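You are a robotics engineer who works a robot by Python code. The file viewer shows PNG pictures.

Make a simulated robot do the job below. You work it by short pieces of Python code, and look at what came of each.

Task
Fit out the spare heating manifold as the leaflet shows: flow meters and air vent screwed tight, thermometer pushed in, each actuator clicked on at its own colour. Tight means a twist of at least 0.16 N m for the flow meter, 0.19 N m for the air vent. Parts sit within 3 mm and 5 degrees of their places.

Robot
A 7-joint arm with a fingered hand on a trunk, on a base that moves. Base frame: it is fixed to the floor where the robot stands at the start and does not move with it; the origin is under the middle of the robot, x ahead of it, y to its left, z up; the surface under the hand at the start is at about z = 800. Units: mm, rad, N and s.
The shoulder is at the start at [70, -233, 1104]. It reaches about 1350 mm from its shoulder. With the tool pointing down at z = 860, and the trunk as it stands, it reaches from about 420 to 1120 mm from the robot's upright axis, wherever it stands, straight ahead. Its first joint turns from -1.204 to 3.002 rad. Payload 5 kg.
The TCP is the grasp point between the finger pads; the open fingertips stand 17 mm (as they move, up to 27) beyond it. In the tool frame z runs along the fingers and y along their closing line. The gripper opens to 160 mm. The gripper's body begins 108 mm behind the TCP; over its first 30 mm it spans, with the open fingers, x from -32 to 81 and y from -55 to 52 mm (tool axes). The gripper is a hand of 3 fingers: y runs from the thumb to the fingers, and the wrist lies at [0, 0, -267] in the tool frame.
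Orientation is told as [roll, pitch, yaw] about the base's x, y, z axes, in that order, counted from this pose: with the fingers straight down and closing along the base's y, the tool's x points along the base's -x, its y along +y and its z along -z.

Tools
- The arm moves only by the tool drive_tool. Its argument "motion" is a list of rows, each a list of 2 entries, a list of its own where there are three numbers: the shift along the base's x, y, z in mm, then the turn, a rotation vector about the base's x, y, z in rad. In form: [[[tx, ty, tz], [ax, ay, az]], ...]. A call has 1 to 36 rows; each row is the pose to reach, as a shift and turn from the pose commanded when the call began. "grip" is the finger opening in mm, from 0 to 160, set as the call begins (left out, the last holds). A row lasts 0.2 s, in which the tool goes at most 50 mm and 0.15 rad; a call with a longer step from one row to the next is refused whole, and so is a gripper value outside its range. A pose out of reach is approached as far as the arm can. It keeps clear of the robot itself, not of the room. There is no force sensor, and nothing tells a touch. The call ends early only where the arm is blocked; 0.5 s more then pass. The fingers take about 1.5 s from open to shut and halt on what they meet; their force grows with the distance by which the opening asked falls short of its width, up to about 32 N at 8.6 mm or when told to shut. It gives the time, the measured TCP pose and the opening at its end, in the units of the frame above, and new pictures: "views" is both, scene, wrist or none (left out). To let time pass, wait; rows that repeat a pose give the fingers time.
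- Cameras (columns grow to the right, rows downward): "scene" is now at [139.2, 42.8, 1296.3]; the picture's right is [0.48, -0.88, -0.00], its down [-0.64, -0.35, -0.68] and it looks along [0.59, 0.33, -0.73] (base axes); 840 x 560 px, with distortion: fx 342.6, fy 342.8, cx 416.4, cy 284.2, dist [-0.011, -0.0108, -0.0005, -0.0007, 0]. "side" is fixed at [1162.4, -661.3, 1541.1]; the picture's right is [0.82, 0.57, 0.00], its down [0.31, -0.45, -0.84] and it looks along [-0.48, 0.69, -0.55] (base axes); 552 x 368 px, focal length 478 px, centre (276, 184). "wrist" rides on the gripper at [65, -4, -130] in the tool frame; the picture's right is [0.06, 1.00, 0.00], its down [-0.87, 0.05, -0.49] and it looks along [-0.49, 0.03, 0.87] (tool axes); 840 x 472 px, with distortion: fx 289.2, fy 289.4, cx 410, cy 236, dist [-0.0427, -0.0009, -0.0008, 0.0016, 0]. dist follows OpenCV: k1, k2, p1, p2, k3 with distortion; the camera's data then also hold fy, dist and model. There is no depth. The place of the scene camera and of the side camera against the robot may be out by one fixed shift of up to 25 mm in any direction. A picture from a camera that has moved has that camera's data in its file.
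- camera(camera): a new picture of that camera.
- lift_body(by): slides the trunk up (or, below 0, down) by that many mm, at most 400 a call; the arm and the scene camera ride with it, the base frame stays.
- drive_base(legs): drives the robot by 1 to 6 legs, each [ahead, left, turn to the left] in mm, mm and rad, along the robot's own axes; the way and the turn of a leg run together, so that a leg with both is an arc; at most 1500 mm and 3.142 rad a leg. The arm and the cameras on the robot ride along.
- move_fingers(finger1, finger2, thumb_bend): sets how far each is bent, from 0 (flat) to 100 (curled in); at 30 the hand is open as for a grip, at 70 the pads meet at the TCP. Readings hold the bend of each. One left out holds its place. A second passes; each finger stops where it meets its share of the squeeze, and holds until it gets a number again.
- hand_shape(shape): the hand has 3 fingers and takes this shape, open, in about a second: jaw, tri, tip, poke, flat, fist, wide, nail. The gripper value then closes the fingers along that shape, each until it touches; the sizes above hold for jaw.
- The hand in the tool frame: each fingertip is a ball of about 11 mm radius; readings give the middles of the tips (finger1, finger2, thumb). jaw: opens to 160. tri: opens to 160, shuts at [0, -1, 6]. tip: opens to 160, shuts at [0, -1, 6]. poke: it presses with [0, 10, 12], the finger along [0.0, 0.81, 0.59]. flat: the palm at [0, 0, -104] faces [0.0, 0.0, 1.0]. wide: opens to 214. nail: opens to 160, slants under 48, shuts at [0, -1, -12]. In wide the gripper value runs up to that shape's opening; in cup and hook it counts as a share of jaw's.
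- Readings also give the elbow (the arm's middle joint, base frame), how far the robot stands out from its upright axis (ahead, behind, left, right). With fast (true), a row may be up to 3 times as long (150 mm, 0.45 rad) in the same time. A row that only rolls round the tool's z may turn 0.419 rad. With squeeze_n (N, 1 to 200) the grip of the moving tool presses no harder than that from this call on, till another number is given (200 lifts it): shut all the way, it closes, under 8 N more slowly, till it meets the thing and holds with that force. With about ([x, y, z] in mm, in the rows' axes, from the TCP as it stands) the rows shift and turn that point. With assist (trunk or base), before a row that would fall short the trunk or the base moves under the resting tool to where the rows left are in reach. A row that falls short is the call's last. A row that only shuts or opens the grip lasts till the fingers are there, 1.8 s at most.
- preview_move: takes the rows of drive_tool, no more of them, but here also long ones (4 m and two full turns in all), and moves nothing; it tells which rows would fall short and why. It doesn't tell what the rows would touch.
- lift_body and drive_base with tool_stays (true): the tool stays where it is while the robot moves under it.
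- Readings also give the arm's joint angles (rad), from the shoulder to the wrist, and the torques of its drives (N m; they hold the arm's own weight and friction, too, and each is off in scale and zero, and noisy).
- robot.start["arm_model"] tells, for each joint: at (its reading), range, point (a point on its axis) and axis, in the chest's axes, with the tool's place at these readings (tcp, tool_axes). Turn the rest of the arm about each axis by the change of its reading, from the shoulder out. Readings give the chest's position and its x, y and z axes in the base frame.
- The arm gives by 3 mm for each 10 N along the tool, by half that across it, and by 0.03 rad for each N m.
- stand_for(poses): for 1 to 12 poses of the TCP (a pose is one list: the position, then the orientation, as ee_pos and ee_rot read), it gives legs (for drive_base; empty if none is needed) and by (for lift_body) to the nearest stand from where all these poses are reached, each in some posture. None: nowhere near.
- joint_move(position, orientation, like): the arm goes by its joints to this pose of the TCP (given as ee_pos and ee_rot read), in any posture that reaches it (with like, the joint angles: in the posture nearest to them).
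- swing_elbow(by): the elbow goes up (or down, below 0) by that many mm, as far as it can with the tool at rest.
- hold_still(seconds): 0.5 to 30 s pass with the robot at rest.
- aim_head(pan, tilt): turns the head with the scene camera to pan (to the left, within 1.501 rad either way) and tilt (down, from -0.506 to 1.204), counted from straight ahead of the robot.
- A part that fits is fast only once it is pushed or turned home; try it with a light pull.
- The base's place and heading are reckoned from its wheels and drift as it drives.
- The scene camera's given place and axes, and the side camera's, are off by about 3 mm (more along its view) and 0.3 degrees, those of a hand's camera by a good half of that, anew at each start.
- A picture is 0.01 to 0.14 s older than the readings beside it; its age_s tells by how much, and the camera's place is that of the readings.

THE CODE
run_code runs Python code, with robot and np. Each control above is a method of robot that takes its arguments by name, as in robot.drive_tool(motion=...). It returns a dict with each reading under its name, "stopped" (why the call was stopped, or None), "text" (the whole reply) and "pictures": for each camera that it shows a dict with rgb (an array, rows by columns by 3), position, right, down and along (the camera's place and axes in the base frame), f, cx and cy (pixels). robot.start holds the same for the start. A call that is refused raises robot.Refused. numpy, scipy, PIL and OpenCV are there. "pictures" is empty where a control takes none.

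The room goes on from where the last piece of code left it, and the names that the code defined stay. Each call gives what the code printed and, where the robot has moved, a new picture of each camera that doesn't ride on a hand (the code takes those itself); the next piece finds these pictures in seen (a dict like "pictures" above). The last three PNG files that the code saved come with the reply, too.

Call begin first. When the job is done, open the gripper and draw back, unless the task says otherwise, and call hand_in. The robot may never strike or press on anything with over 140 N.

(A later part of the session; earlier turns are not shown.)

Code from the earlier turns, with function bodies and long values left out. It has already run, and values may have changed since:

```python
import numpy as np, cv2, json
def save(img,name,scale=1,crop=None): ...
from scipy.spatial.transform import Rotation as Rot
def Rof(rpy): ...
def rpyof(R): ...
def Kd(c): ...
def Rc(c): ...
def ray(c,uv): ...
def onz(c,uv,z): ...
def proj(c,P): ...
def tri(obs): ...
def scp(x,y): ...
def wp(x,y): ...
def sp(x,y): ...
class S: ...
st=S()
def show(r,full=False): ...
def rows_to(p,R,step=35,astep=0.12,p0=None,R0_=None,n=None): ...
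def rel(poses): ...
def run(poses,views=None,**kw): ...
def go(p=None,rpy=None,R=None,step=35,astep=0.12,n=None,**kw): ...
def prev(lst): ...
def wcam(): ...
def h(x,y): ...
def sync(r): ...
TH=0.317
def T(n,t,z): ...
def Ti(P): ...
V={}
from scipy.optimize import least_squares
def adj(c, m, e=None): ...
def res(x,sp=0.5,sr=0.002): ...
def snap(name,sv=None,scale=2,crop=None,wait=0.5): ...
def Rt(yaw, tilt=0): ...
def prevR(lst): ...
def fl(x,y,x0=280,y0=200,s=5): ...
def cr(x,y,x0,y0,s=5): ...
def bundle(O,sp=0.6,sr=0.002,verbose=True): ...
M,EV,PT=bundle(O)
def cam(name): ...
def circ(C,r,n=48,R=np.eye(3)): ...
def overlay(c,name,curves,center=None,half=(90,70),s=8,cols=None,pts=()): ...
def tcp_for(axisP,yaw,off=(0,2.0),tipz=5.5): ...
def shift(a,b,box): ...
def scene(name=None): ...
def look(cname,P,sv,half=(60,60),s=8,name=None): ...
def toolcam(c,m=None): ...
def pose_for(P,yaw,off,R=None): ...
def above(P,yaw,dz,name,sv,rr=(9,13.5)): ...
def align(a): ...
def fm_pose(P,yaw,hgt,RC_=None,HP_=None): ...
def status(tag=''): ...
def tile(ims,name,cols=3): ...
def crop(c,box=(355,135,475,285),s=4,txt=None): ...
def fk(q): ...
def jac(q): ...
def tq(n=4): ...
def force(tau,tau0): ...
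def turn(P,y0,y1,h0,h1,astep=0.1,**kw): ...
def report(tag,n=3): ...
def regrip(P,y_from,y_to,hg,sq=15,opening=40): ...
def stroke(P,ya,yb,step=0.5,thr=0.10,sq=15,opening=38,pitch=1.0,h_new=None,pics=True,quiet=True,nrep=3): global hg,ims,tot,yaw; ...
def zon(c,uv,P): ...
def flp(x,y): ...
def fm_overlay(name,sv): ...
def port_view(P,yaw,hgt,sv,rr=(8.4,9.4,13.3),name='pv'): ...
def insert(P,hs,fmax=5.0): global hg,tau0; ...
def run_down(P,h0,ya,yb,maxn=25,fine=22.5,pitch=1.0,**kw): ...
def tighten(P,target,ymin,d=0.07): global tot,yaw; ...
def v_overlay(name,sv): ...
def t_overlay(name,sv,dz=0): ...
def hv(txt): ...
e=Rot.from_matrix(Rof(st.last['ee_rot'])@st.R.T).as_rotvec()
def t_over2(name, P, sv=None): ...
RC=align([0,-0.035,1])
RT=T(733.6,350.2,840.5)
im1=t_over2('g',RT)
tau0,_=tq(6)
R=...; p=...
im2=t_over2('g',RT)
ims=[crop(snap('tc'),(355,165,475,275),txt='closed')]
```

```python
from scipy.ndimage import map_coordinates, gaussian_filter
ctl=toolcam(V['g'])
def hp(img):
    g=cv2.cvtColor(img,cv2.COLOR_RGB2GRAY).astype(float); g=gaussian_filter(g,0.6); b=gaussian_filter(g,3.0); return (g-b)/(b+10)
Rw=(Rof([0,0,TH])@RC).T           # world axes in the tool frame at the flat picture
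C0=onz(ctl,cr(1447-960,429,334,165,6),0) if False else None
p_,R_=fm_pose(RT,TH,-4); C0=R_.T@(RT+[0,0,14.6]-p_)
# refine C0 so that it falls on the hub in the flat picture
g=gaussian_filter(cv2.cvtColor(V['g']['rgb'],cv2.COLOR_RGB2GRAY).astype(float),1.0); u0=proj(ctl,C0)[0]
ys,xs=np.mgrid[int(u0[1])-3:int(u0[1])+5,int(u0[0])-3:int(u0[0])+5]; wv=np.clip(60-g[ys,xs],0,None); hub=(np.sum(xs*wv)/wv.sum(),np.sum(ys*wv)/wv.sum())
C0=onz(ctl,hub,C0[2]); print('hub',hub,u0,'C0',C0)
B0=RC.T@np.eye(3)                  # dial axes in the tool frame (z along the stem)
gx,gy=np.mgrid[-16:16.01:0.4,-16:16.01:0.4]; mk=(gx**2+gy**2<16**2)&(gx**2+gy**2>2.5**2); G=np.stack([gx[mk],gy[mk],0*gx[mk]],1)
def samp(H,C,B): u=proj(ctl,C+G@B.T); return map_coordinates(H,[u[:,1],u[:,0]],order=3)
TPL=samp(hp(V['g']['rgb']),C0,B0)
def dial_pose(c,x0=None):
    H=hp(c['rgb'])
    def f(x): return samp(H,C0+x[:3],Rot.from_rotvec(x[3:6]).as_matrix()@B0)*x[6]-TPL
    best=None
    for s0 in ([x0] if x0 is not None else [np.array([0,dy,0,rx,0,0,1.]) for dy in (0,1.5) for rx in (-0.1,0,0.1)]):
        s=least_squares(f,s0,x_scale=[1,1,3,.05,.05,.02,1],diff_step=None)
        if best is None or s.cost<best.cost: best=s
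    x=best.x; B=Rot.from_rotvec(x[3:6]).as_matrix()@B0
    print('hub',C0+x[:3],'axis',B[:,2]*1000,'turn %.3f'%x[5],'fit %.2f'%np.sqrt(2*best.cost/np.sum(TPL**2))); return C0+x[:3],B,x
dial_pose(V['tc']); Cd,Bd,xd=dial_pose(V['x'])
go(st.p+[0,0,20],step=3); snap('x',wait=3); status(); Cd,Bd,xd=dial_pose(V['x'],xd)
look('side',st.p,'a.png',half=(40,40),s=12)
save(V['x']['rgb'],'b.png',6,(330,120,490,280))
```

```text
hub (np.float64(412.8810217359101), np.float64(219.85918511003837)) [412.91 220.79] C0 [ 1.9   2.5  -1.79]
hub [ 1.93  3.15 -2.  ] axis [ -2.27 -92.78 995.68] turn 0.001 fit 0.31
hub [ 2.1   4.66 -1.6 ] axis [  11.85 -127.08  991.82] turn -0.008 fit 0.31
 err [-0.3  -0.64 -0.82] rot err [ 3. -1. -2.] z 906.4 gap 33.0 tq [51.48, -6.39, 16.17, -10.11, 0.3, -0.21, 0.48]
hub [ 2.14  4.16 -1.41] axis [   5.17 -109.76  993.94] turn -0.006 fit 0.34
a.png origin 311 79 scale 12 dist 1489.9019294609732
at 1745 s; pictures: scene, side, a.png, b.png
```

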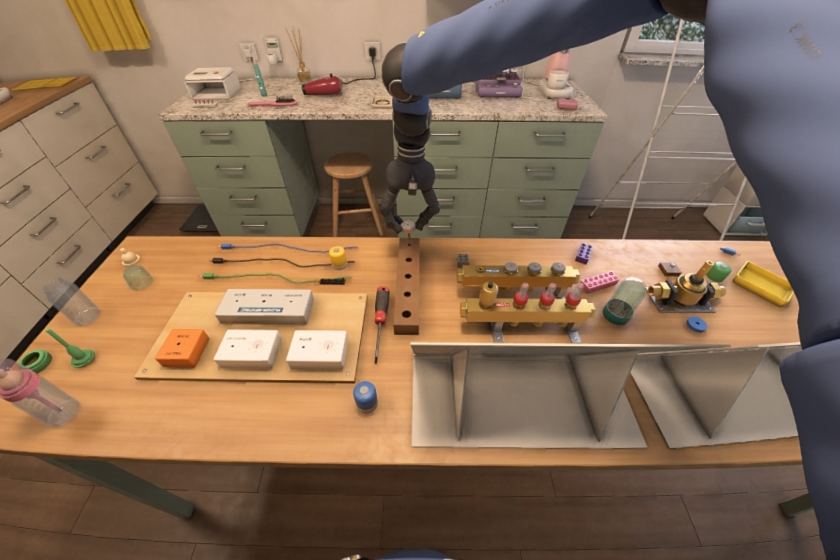

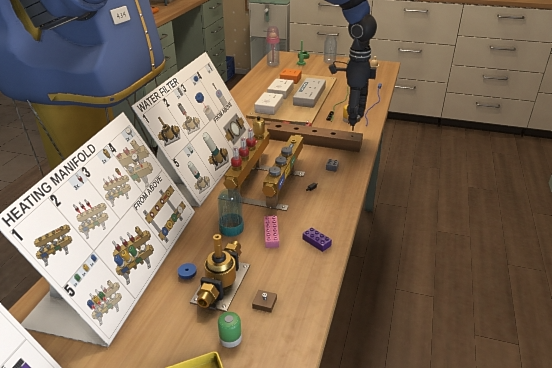

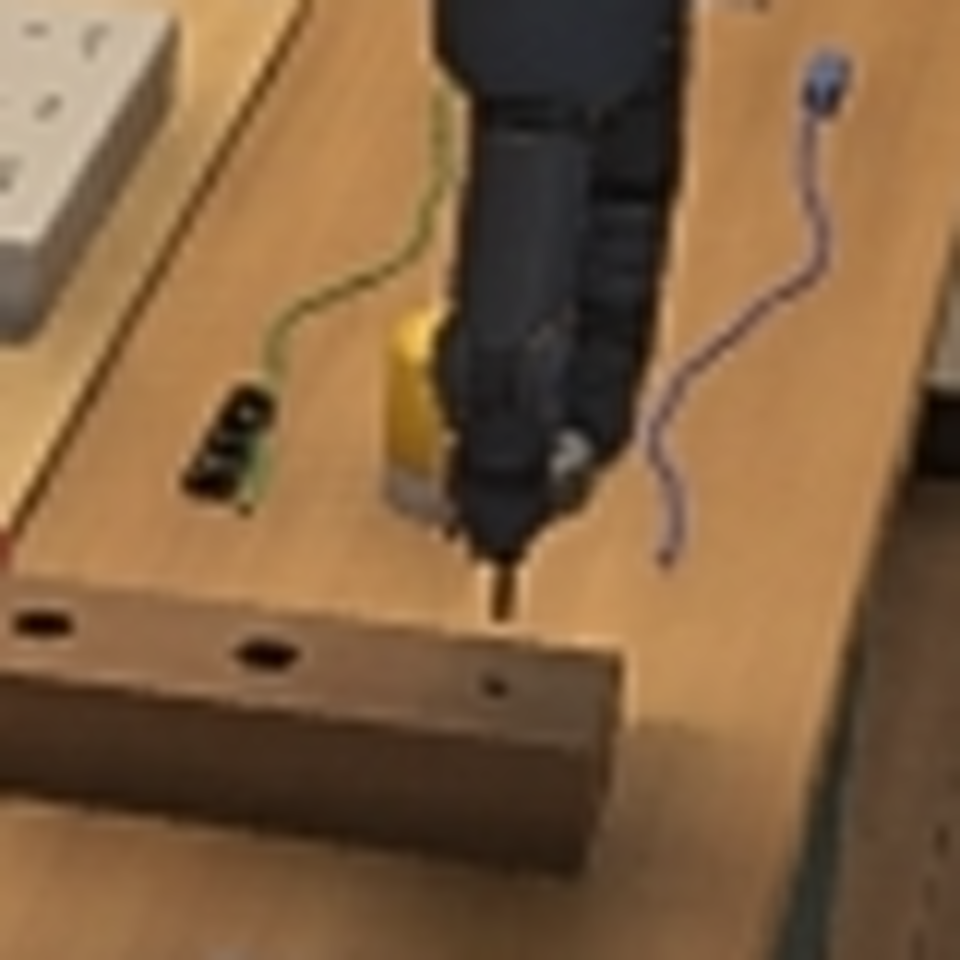

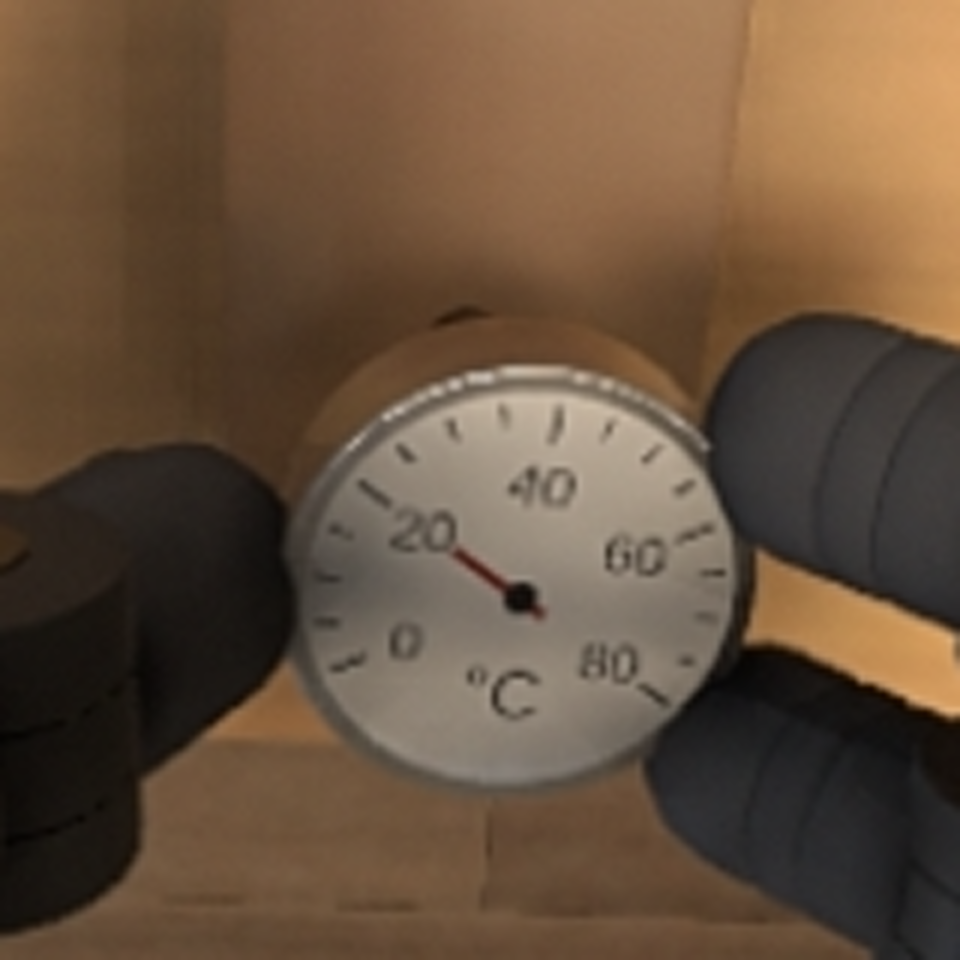

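```python
def onplane(c,uv,C,nrm):
    o,v=ray(c,uv); return o+v*((C-o)@nrm)/(v@nrm)
u=proj(ctl,[1.4,2.4,2.2])[0]; d=onz(ctl,u+np.array([20,-190])/6,2.2)-np.array([1.4,2.4,2.2]); a_old=np.arctan2(d[1],d[0])
d=B0.T@(onplane(ctl,np.array(hub)+np.array([41,-193])/6,C0,B0[:,2])-C0); a_new=np.arctan2(d[1],d[0]); print('40-mark angle in tool frame, before/after slip',a_old,a_new)
def avgsnap(n=5):
    cs=[snap('x') for i in range(n)]; c=dict(cs[-1]); c['rgb']=np.mean([k['rgb'] for k in cs],0).round().astype(np.uint8); return c
Cd,Bd,xd=dial_pose(avgsnap(),xd)
RC=align(Bd[:,2]); HP=Cd+14.6*Bd[:,2]; print(HP)
yawT=TH+(a_new-a_old)
p,R=fm_pose(RT,yawT,95); go(p,R=R,step=6,astep=0.03); Cd,Bd,xd=dial_pose(avgsnap(),xd); status()
Pt=R.T@(RT-p); overlay(ctl|{'rgb':V['x']['rgb']},'a.png',[circ(Pt,3.6,R=R.T)],half=(60,45),s=8)
TPo=T(587.2,179.3,888)
p,R=fm_pose(TPo,yawT,85); go(st.p+[0,0,35],step=10); go(p,R=R,step=12); Cd,Bd,xd=dial_pose(avgsnap(),xd); status()
Pt=R.T@(TPo-p); overlay(ctl|{'rgb':V['x']['rgb']},'b.png',[circ(Pt,q,R=R.T) for q in (3.6,9)],half=(60,45),s=8)
```

```text
40-mark angle in tool frame, before/after slip 0.02809912379658793 0.12197527171046683
hub [ 2.14  4.16 -1.42] axis [   5.08 -109.9   993.93] turn -0.006 fit 0.33
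[ 2.22  2.55 13.09]
hub [ 2.23  4.5  -1.29] axis [  -8.58 -120.67  992.66] turn -0.008 fit 0.36
 err [ 0.24 -1.7  -0.64] rot err [-6.  4.  0.] z 947.6 gap 32.5 tq [52.04, -6.34, 17.78, -10.48, 0.52, -0.12, 0.59]
a.png origin 339 113 scale 8
hub [ 2.11  3.78 -1.18] axis [   9.62 -100.6   994.88] turn -0.011 fit 0.41
 err [-0.36 -1.38  0.36] rot err [-4.  2. -1.] z 986.1 gap 32.0 tq [40.0, -15.31, 17.85, -9.04, 0.64, -0.03, 0.51]
b.png origin 340 117 scale 8
at 1759 s; pictures: scene, side, a.png, b.png
```

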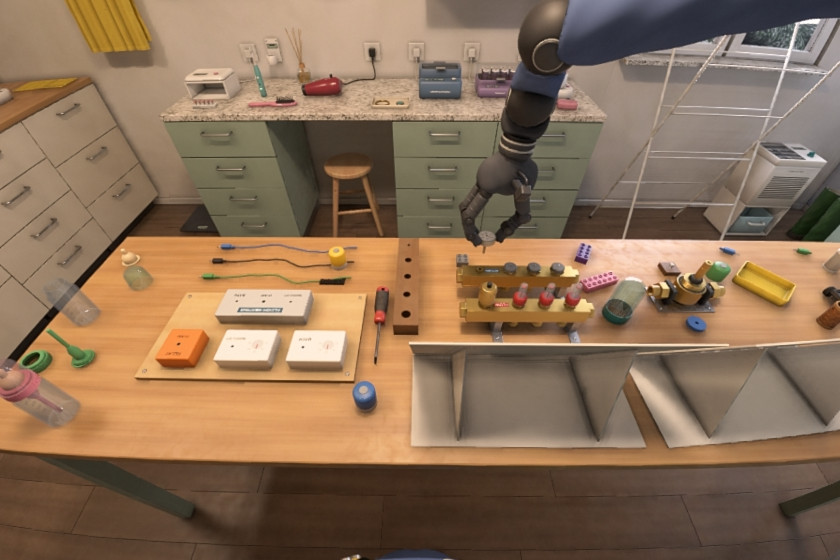

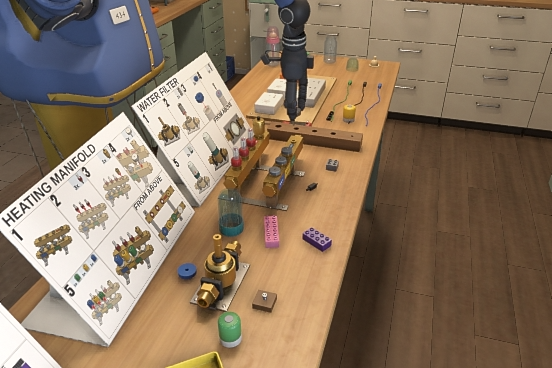

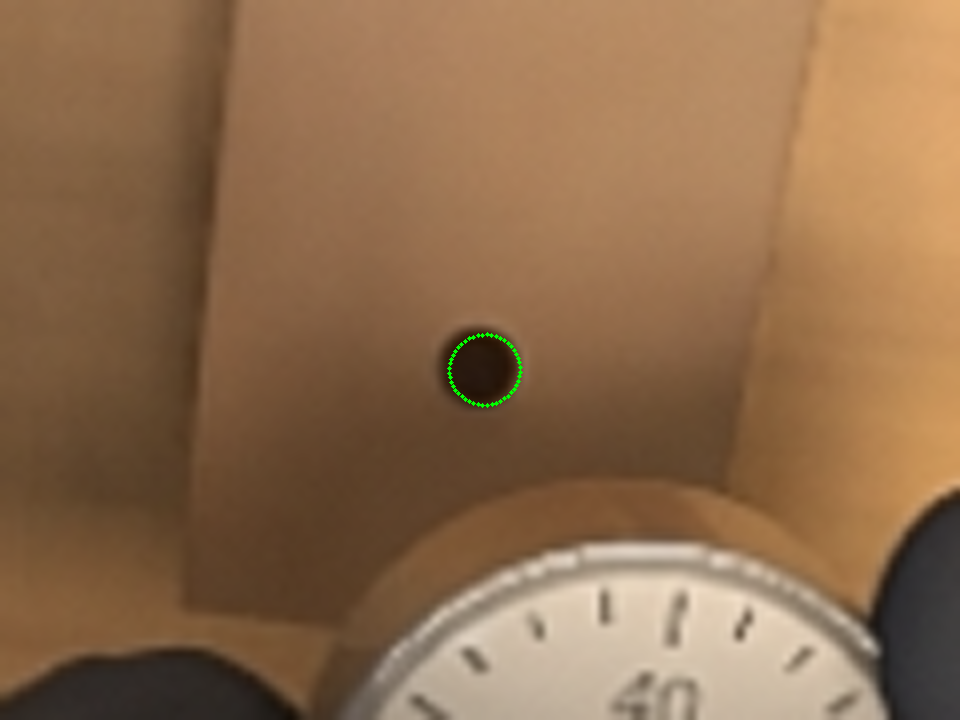

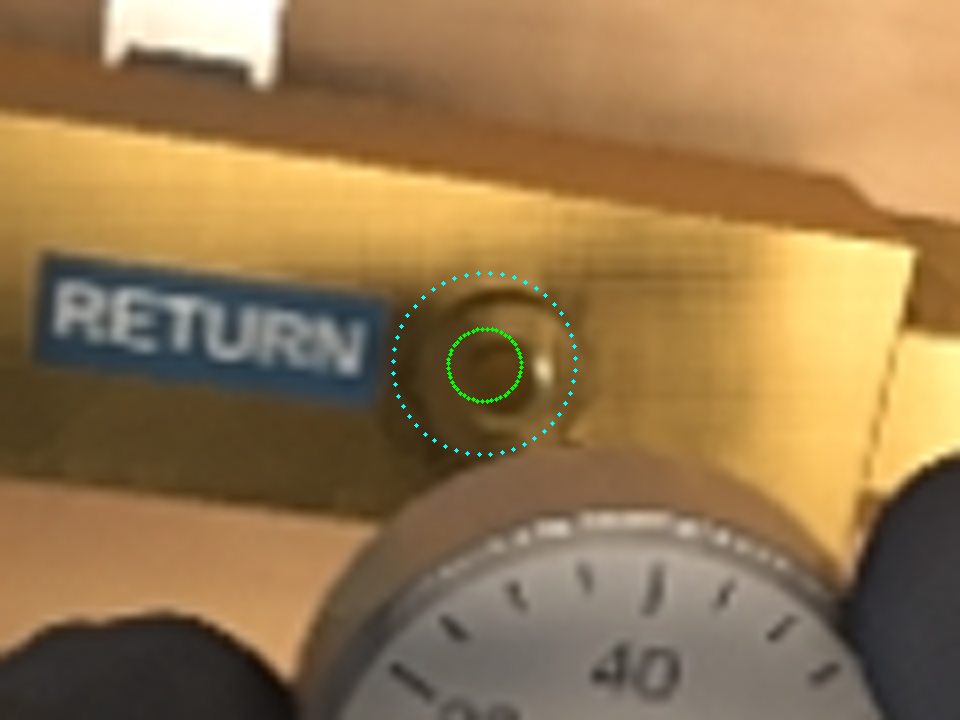

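```python
TPo=TPo+T(1.2,1.5,0); ims=[]
def enh(c,gain=2.0):
    d=dict(c); d['rgb']=np.clip(c['rgb'].astype(float)*gain,0,255).astype(np.uint8); return d
for hh in (100,80):
    p,R=fm_pose(TPo,yawT,hh); go(p,R=R,step=8); c=avgsnap(); Cd,Bd,xd=dial_pose(c,xd); status(); print('tip',Cd+47*Bd[:,2])
    Pt=R.T@(TPo-p); ims.append(overlay(enh(ctl|{'rgb':c['rgb']},1.8),None,[circ(Pt,q,24,R=R.T) for q in (3.3,8.5)],half=(30,25),s=14))
tile(ims,'a.png',2)
```

```text
hub [ 2.11  4.48 -1.17] axis [  31.99 -114.13  992.95] turn -0.011 fit 0.38
 err [0.48 0.45 0.26] rot err [-4.  2. -1.] z 1001.0 gap 32.0 tq [40.97, -15.84, 19.28, -9.38, 0.59, -0.08, 0.61]
tip [ 3.62 -0.88 45.5 ]
hub [ 2.16  4.43 -1.28] axis [  18.72 -110.05  993.75] turn -0.010 fit 0.40
 err [-0.33 -1.07  1.16] rot err [-4.  2. -1.] z 981.9 gap 32.0 tq [41.06, -15.54, 18.14, -9.21, 0.6, -0.2, 0.53]
tip [ 3.04 -0.74 45.43]
at 1766 s; pictures: scene, side, a.png
```

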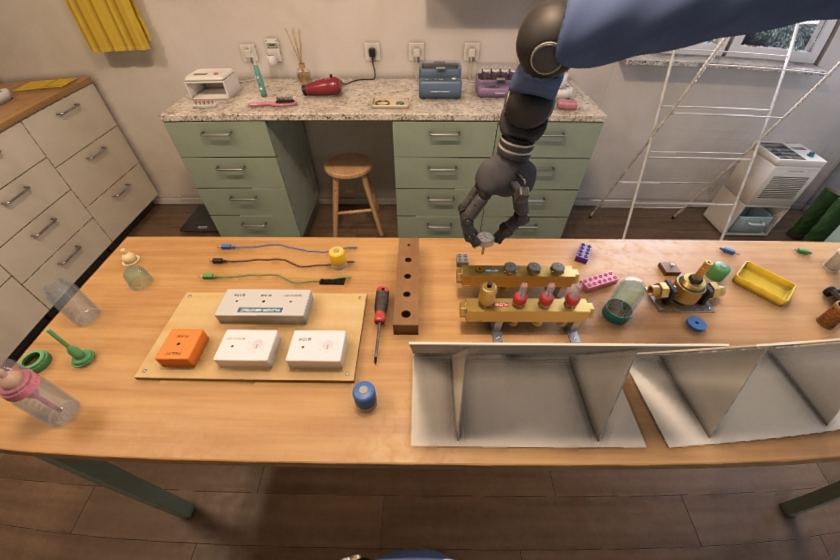

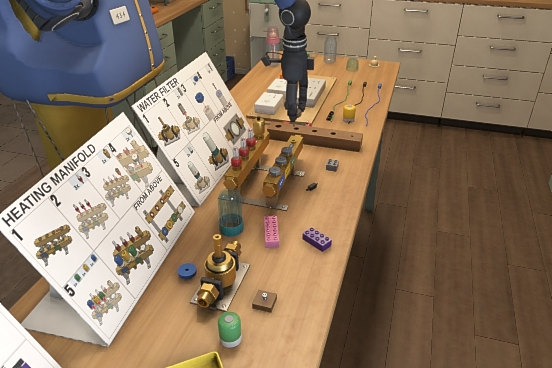

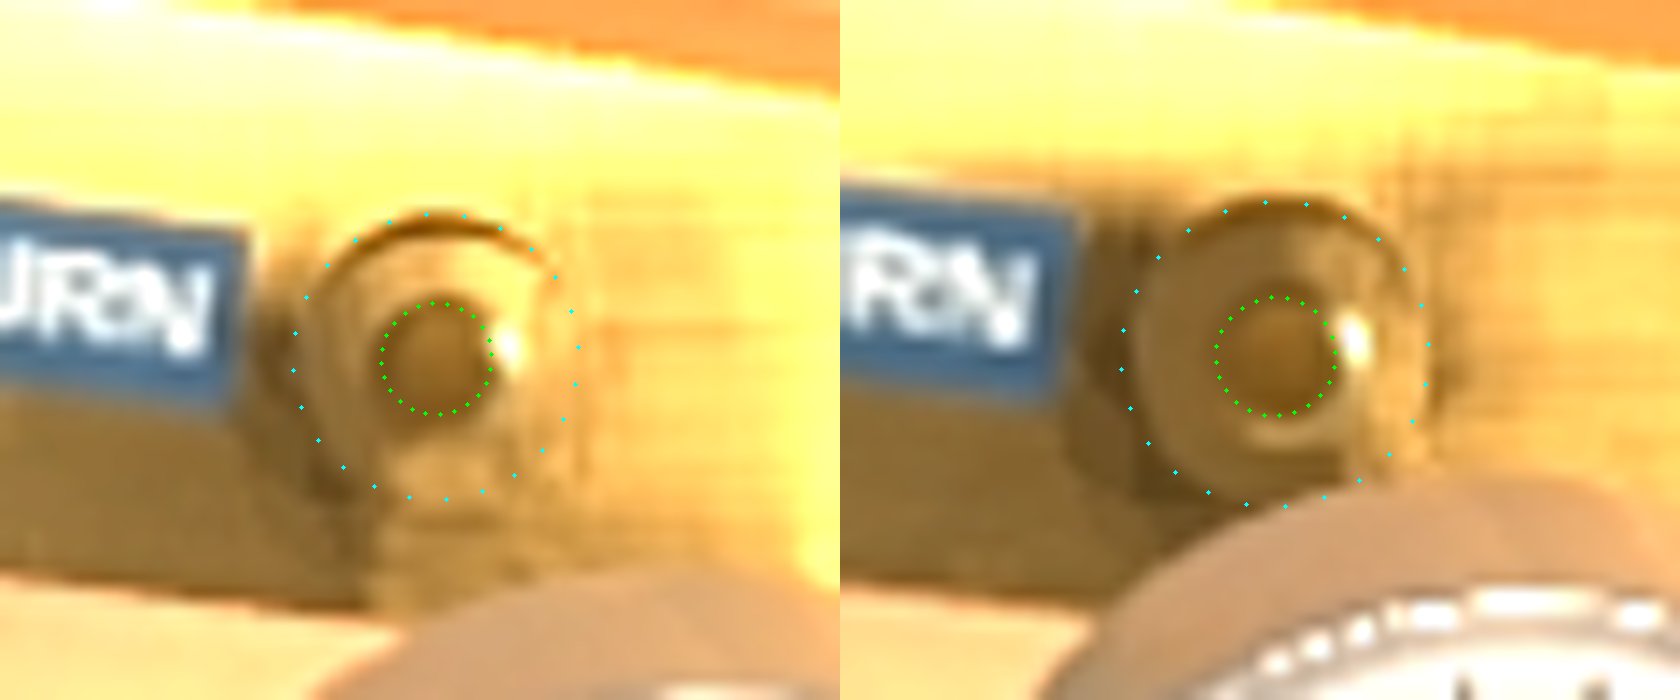

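```python
TPo=TPo+T(0.4,0.2,0); yaw=yawT; ims=[]
for i,hh in enumerate((50,42,37,34,31,28,25,21,17,13)):
    p,R=fm_pose(TPo,yaw,hh); go(p,R=R,step=2 if i>1 else 8); hg=hh
    m,_=tq(4)
    if i<=1: tau0=m if i==0 else (m+tau0)/2
    F=force(m,tau0); c=snap('x'); print('h',hh,'F',F,'gap',st.last['finger_gap'],end=' '); Cd,Bd,xd=dial_pose(c,xd)
    if F[2]>2.0 or np.abs(F[:2]).max()>4 or abs(Bd[0,2])>0.07 or abs(Bd[1,2]+0.11)>0.06: break
save(c['rgb'],'a.png',4,(300,120,530,300)); look('scene',TPo,'b.png',half=(40,40),s=10)
```

```text
h 50 F [-0. -0. -0. -0.] gap 32.0 hub [ 2.14  4.44 -1.24] axis [  18.55 -108.79  993.89] turn -0.011 fit 0.39
h 42 F [-0.03  0.07  0.16 -0.  ] gap 31.4 hub [ 2.23  4.69 -1.08] axis [  -3.87 -119.32  992.85] turn -0.008 fit 0.38
h 37 F [ 0.31  0.08  0.16 -0.02] gap 31.4 hub [ 2.22  4.69 -1.06] axis [  -4.25 -119.06  992.88] turn -0.008 fit 0.38
h 34 F [-0.17 -0.34  0.97 -0.04] gap 31.4 hub [ 2.24  4.68 -1.13] axis [   1.62 -120.    992.77] turn -0.008 fit 0.38
h 31 F [-0.35 -0.15  0.72  0.01] gap 31.4 hub [ 2.25  4.67 -1.18] axis [  11.32 -119.44  992.78] turn -0.009 fit 0.38
h 28 F [-0.25 -0.15  0.3  -0.  ] gap 31.7 hub [ 2.21  4.52 -1.37] axis [  17.42 -111.41  993.62] turn -0.012 fit 0.37
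h 25 F [ 0.04 -0.26 -0.19 -0.01] gap 31.7 hub [ 2.2   4.51 -1.36] axis [  22.22 -112.05  993.45] turn -0.012 fit 0.37
h 21 F [ 0.14 -0.22  1.78 -0.06] gap 31.8 hub [ 2.25  4.5  -1.63] axis [  22.75 -111.9   993.46] turn -0.012 fit 0.37
h 17 F [ 0.05 -0.33  2.68 -0.03] gap 31.8 hub [ 2.23  4.52 -1.59] axis [  21.86 -111.92  993.48] turn -0.011 fit 0.37
b.png origin 440 234 scale 10 dist 809.001420579401
at 1796 s; pictures: scene, side, a.png, b.png
```

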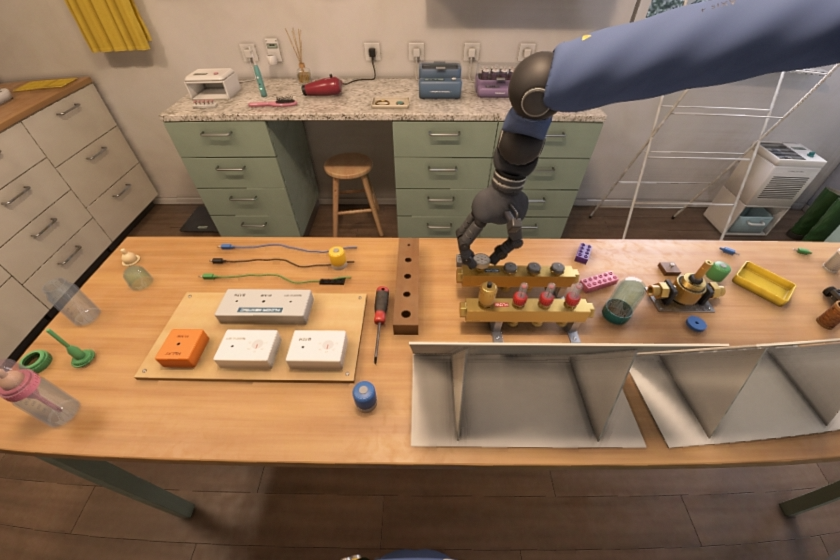

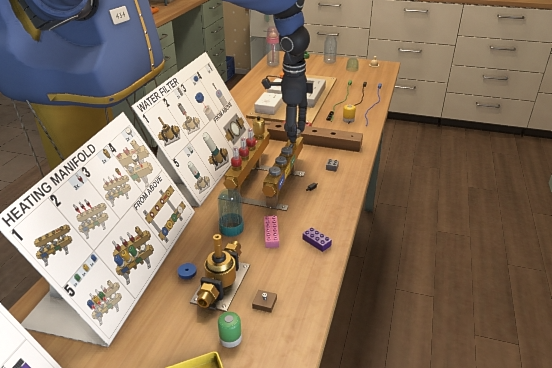

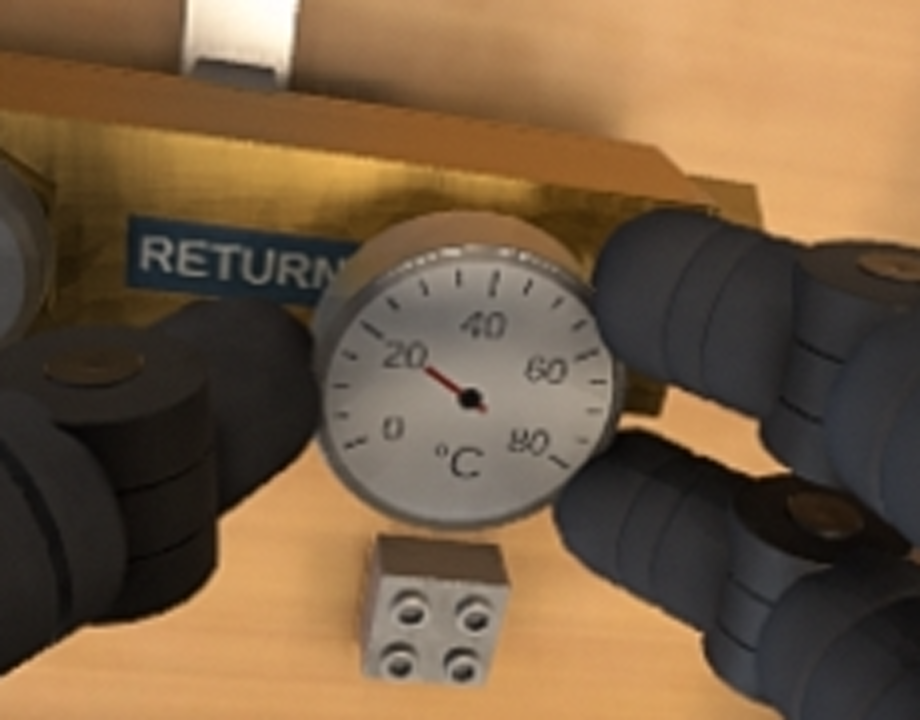

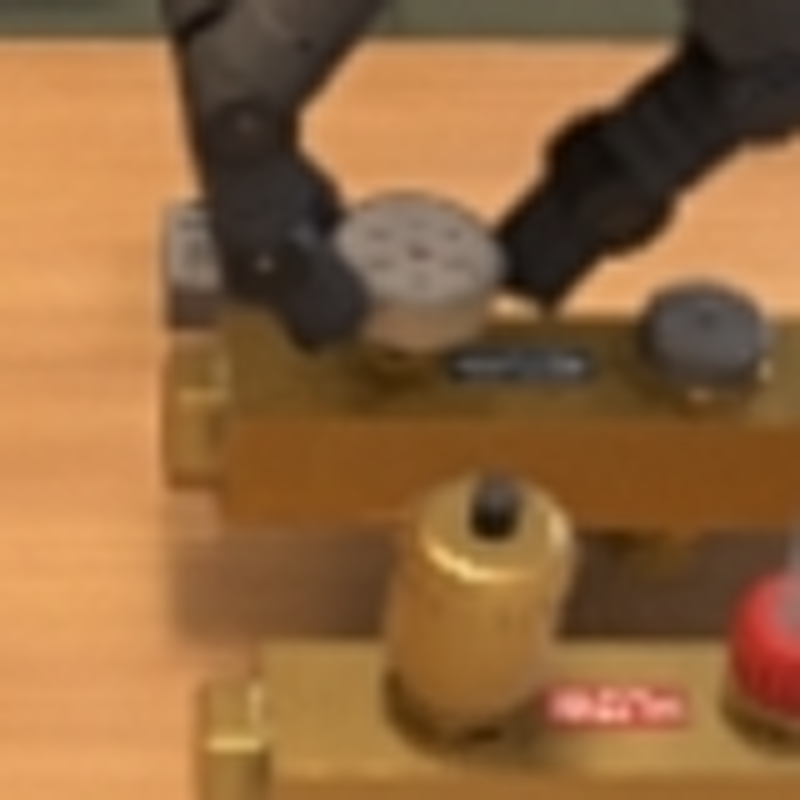

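```python
for i,hh in enumerate((13,10,7,5,3,1.5,0)):
    p,R=fm_pose(TPo,yaw,hh); go(p,R=R,step=1.5); hg=hh
    m,_=tq(4)
    F=force(m,tau0); c=snap('x'); print('h',hh,'z err %.1f'%(st.last['ee_pos'][2]-st.p[2]),'F',F,'gap',st.last['finger_gap'],end=' '); Cd,Bd,xd=dial_pose(c,xd)
    if F[2]>9.0 or np.abs(F[:2]).max()>5 or abs(Bd[0,2])>0.07 or abs(Bd[1,2]+0.11)>0.06: break
save(c['rgb'],'a.png',4,(300,120,530,300)); look('scene',TPo,'b.png',half=(40,40),s=10)
```

```text
h 13 z err 1.7 F [-0.32 -0.53  6.19 -0.04] gap 32.3 hub [ 2.17  4.67 -1.8 ] axis [  13.48 -119.3   992.77] turn -0.009 fit 0.36
h 10 z err 2.2 F [-0.59 -0.81  6.55 -0.03] gap 32.0 hub [ 2.23  4.81 -1.94] axis [  13.39 -121.08  992.55] turn -0.010 fit 0.40
h 7 z err 2.1 F [-0.83 -0.77  6.07 -0.06] gap 32.0 hub [ 2.24  4.81 -1.98] axis [  15.31 -120.9   992.55] turn -0.010 fit 0.40
h 5 z err 2.7 F [-0.92 -0.95  6.55 -0.02] gap 32.0 hub [ 2.26  4.82 -2.01] axis [  17.69 -120.59  992.54] turn -0.010 fit 0.40
h 3 z err 3.8 F [-1.43 -0.78  6.56 -0.02] gap 32.0 hub [ 2.27  4.83 -2.02] axis [  18.6  -119.93  992.61] turn -0.010 fit 0.40
h 1.5 z err 2.3 F [-1.62 -1.09  6.74  0.  ] gap 32.1 hub [ 2.31  5.17 -2.05] axis [  16.46 -125.08  992.01] turn -0.008 fit 0.36
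h 0 z err 2.8 F [-1.72 -0.96  7.06 -0.  ] gap 33.2 hub [ 2.28  5.12 -2.17] axis [  19.47 -124.19  992.07] turn -0.009 fit 0.35
b.png origin 440 234 scale 10 dist 809.1670356625694
at 1819 s; pictures: scene, side, a.png, b.png
```

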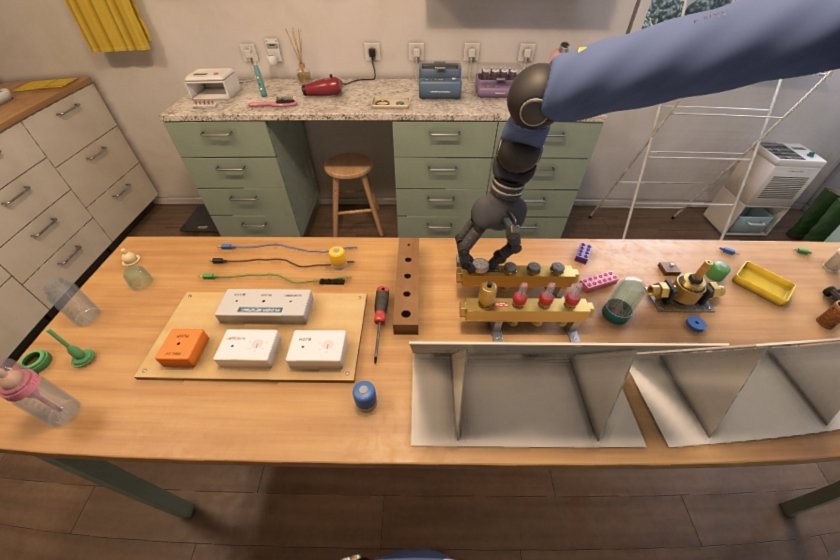

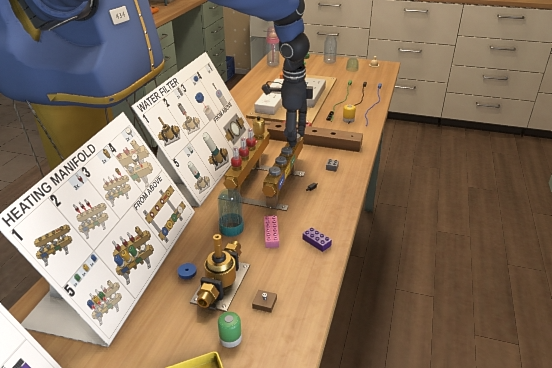

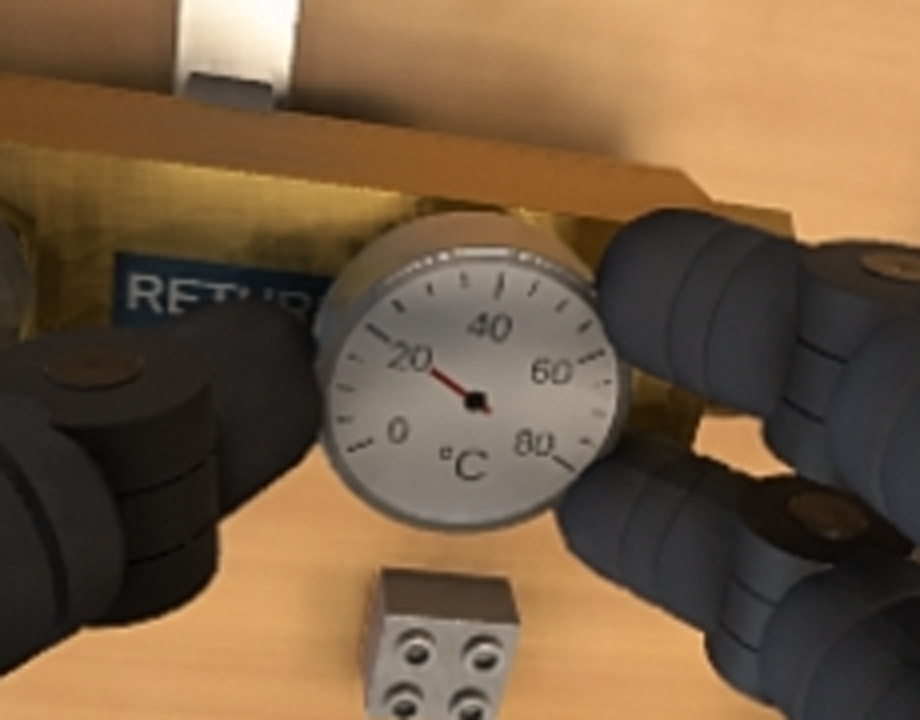

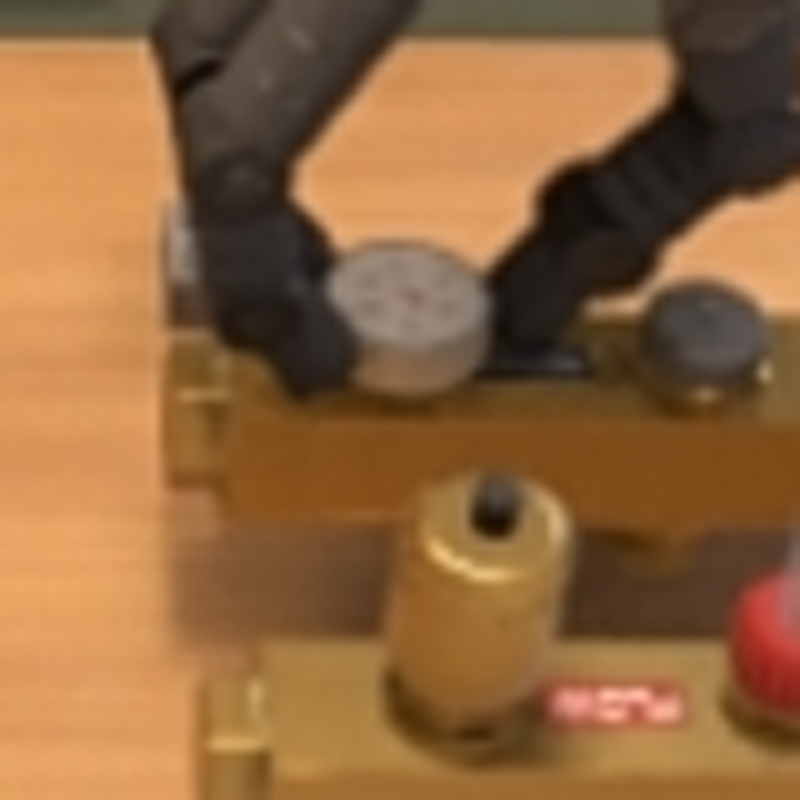

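```python
for i,hh in enumerate((-1.5,-3,-4.2,-5.4,-6.6)):
    p,R=fm_pose(TPo,yaw,hh); go(p,R=R,step=1.5); hg=hh
    m,_=tq(4)
    F=force(m,tau0); c=snap('x'); print('h',hh,'z',st.last['ee_pos'][2],'F',F,'gap',st.last['finger_gap'],end=' '); Cd,Bd,xd=dial_pose(c,xd)
    if F[2]>11.0 or np.abs(F[:2]).max()>5 or abs(Bd[0,2])>0.07 or abs(Bd[1,2]+0.11)>0.06: break
p,R=fm_pose(TPo,yaw,hg+3); go(p,R=R,step=1.5); report('eased')
go(grip=44); go(st.p+[0,0,15],step=4); go(st.p+[0,0,20],step=10)
RC=np.eye(3); HP=np.array([1.4,2.4,16.8])
p,R=fm_pose(TPo,TH,20); go(p,R=R,step=8,astep=0.05); c=avgsnap(3); V['thd']=c; status()
t_over2('thd',TPo,'a.png')
```

```text
h -1.5 z 902.0 F [-1.91 -0.54  7.98  0.01] gap 33.4 hub [ 2.3   5.15 -2.4 ] axis [  18.72 -123.29  992.19] turn -0.011 fit 0.38
h -3 z 901.0 F [-2.03 -1.15 10.09  0.01] gap 32.0 hub [ 2.4   5.1  -2.73] axis [  17.59 -111.12  993.65] turn -0.014 fit 0.36
h -4.2 z 900.9 F [-3.01 -1.39 14.78  0.01] gap 32.0 hub [ 2.46  5.16 -2.91] axis [  19.22 -110.07  993.74] turn -0.014 fit 0.40
eased z 902.4 err [ 1.1  -1.14  2.86] rot [-4.  2.  1.] gap 31.5 F [-2.04 -1.    6.25 -0.06] t7 0.49 q7 1.199
 err [-0.51 -0.86 -0.1 ] rot err [ 4.  1. -0.] z 924.7 gap 43.1 tq [42.78, -12.55, 18.08, -7.57, 0.22, -0.2, 0.5]
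a.png origin 332 130 scale 6
at 1836 s; pictures: scene, side, a.png
```

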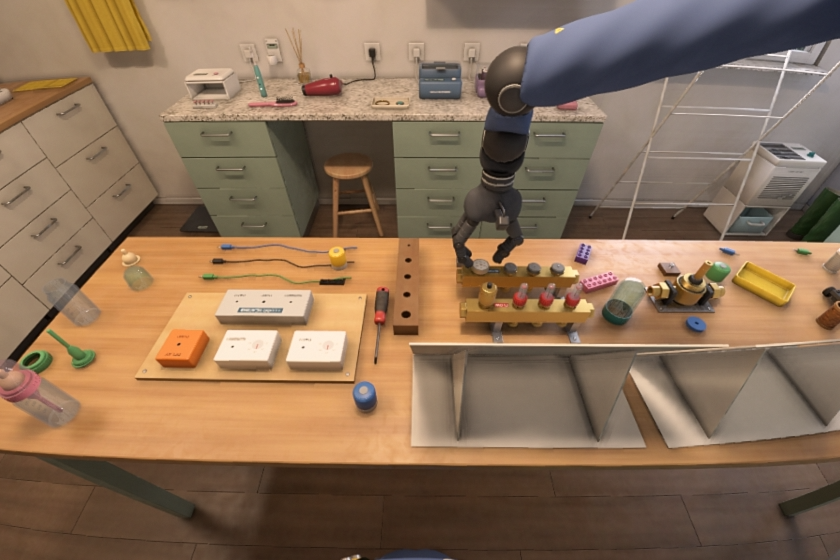

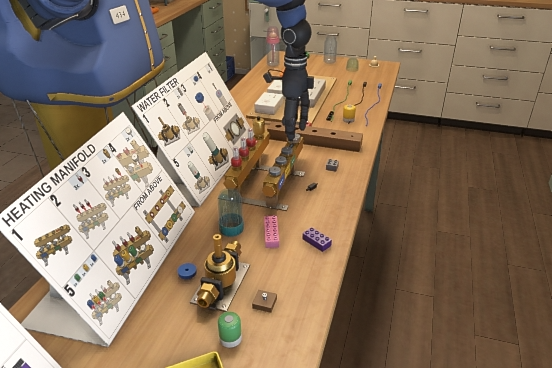

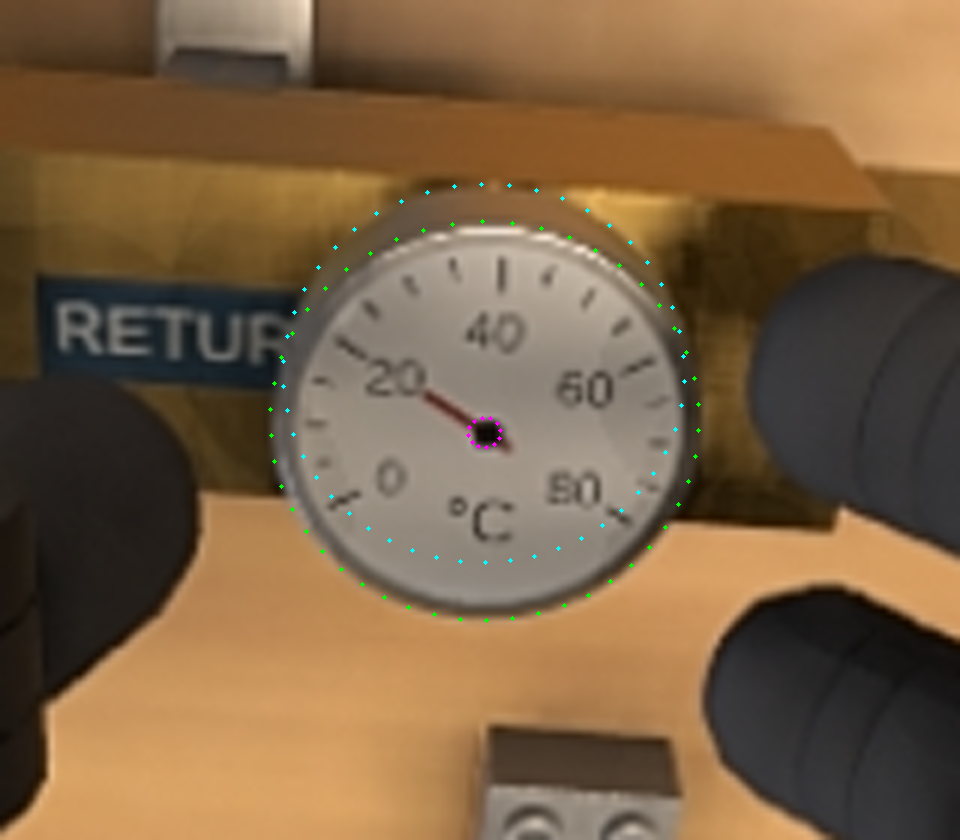

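```python
def press(P,ztop,yaw_,fmax,offy=0,start=14,dstep=1.5,maxd=14):
    # closed fingertips press on the top at ztop (camera's z); returns the log
    global tau0
    R=Rof([0,0,yaw_]); base=np.array([P[0],P[1],ztop+16.0])-R@np.array([0.7,offy,0])
    go(base+[0,0,start+12],R=R,step=10); go(grip=0,squeeze_n=8); go(base+[0,0,start],step=5); tau0,_=tq(6)
    d=6.0; log=[]
    while d>-maxd:
        go(base+[0,0,d],step=2); m,_=tq(3); F=force(m,tau0); log.append((d,st.last['ee_pos'][2],F[2]))
        print('d %.1f z %.1f'%(d,st.last['ee_pos'][2]),'F',F,st.last['finger_gap'])
        if F[2]>fmax or np.abs(F[:2]).max()>12: break
        d-=dstep
    go(base+[0,0,start+10],step=4); return log
press(TPo,902.6,TH,18,offy=0.5)
go(grip=44); p,R=fm_pose(TPo,TH,20); go(p,R=R,step=8); c=avgsnap(3); V['thd2']=c; status(); t_over2('thd2',TPo,'a.png')
print('dial shift',shift(V['thd']['rgb'],c['rgb'],(392,180,434,222)),'label shift',shift(V['thd']['rgb'],c['rgb'],(338,175,375,195)))
```

```text
d 6.0 z 924.4 F [ 0.16  0.07  0.23 -0.04] 0.0
d 4.5 z 923.2 F [ 0.31  0.13 -0.24 -0.02] 0.0
d 3.0 z 922.0 F [ 0.12 -0.01  0.14 -0.02] 0.0
d 1.5 z 920.5 F [ 0.36  0.04 -0.37 -0.03] 0.0
d 0.0 z 920.1 F [ 0.45 -0.17  0.44  0.03] 0.0
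d -1.5 z 919.9 F [-0.55 -0.8   3.29 -0.04] 0.0
d -3.0 z 919.7 F [-0.82 -1.15  6.33 -0.02] 0.0
d -4.5 z 917.8 F [ 1.19 -1.55 11.37  0.04] 0.0
d -6.0 z 917.8 F [-1.27 -1.66 12.96 -0.06] 0.0
d -7.5 z 917.6 F [ 0.36 -4.32 18.82 -0.  ] 0.0
 err [-0.17 -0.13  0.1 ] rot err [2. 1. 0.] z 924.9 gap 42.6 tq [42.2, -13.56, 18.48, -7.49, 0.26, -0.23, 0.59]
a.png origin 332 130 scale 6
dial shift [-0.7  -0.66] label shift [-0.06 -0.01]
at 1869 s; pictures: scene, side, a.png
```

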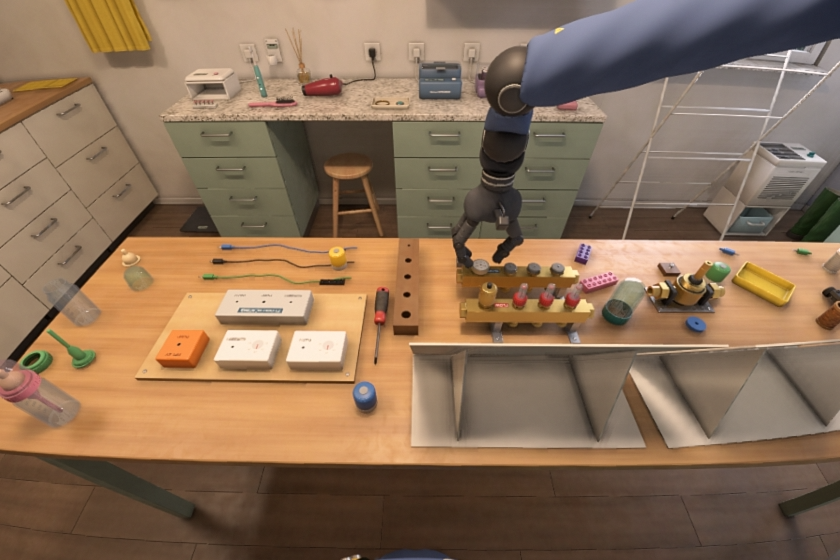

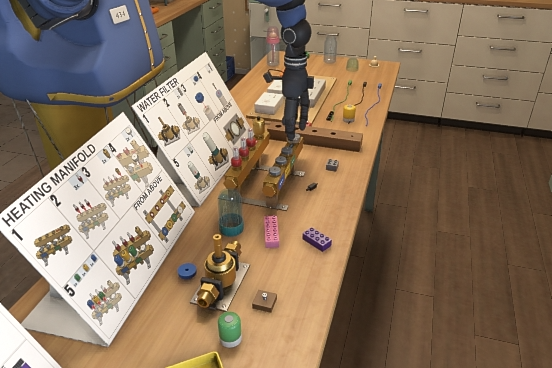

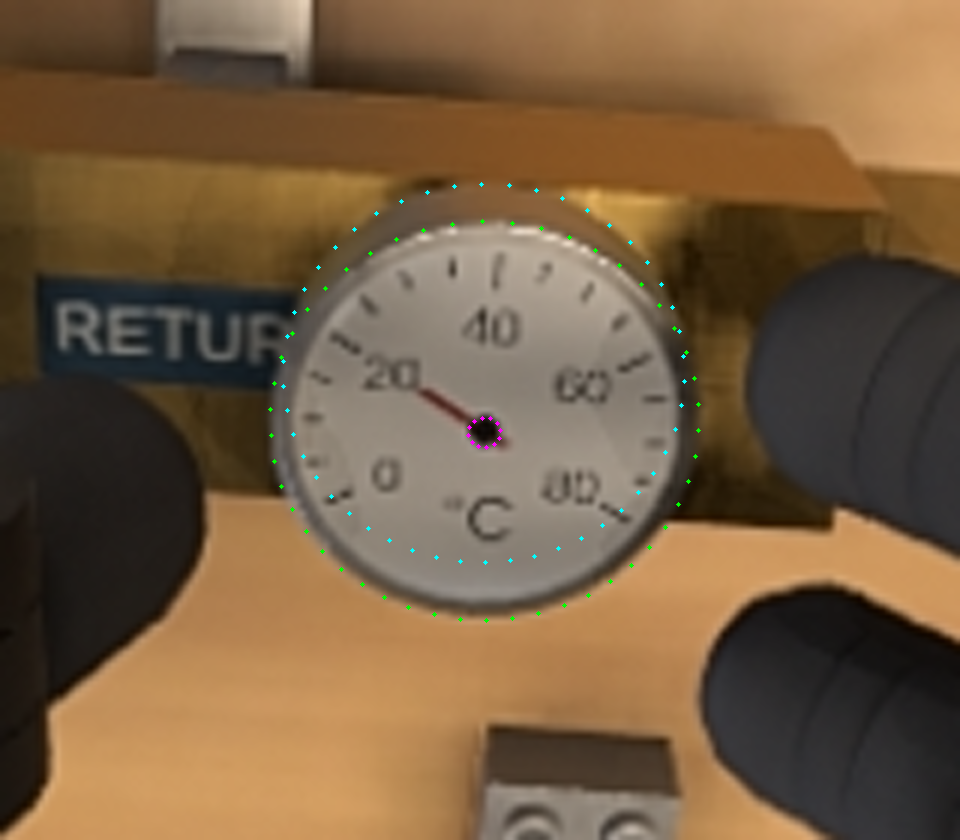

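```python
go(st.p+[0,0,75],step=15,grip=100)
r=go(T(680,170,1010),rpy=[0,0,TH+1.6]); r=go(T(690,160,1000),rpy=[0,0,TH+np.pi-0.01],grip=150)
prevR([(T(680,150,950),Rt(TH+np.pi-0.01,0.5)),(T(660,150,900),Rt(TH+np.pi-0.01,0.85))])
```

```text
would fall short: row 2 (row 2: joint 3, 5 at its end (1 is at the shoulder); short by 34.0 mm and 0.262 rad; no clear posture reaches the last pose from here; it does with the base 0.0 mm ahead and -100.0 to the left and the trunk moved by -150.0; it does with the tool turned by [0.157, 0.052, -0.192] rad about the base axes; with assist the robot looks for a place from which the rows are in reach)
fingertips at the last pose, as now bent (base frame): [[610.0, 267.0, 885.0], [592.0, 262.0, 908.0], [550.0, 429.0, 897.0]]
at 1877 s; pictures: scene, side
```

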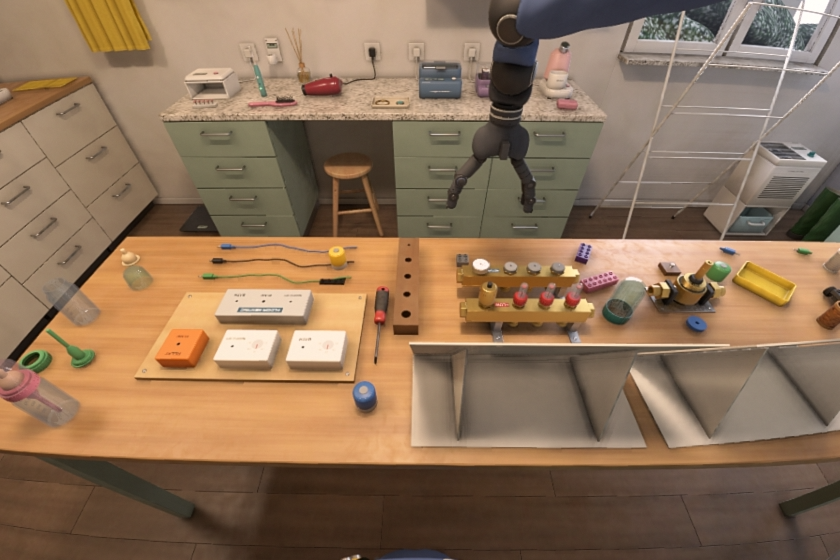

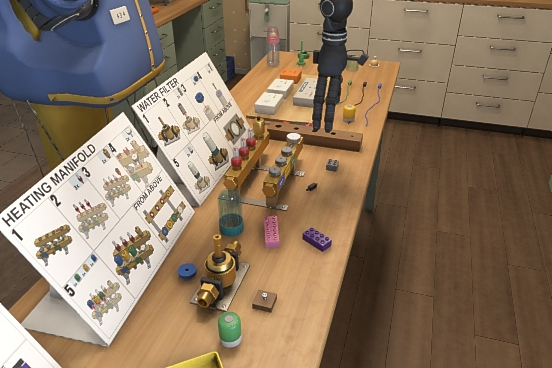

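```python
pv=prevR([(T(680,140,950),Rt(TH+np.pi-0.01,0.5)),(T(680,140,872),Rt(TH+np.pi-0.01,0.5))])
if 'every row' in pv['text']:
    go(T(680,140,950),R=Rt(TH+np.pi-0.01,0.5)); r=go(T(680,140,872),step=15); show(r)
    c=avgsnap(3); V['retside']=c; save(c['rgb'][::-1,::-1].copy(),'a.png',2)
    u=proj(adj(c,M),T(588,140,895))[0].astype(int); print(u)
    save(c['rgb'][u[1]-60:u[1]+60,u[0]-110:u[0]+110][::-1,::-1].copy(),'b.png',8)
    go(T(680,140,960),step=15); go(T(680,140,1020),rpy=[0,0,TH+np.pi-0.01])
```

```text
every row is in reach
fingertips at the last pose, as now bent (base frame): [[637.0, 265.0, 859.0], [612.0, 258.0, 874.0], [574.0, 427.0, 868.0]]
t 1880.7 pos [601.4, 344.7, 873.2] rot [-0.005, -0.5, -2.836] gap 150.6 stopped None
   q [1.901, 0.227, -2.471, 1.244, -1.248, 0.96, -2.33] tq [54.09, -9.62, 12.36, -11.17, -0.66, 0.32, 0.59]
[404 318]
at 1885 s; pictures: scene, side, a.png, b.png
```

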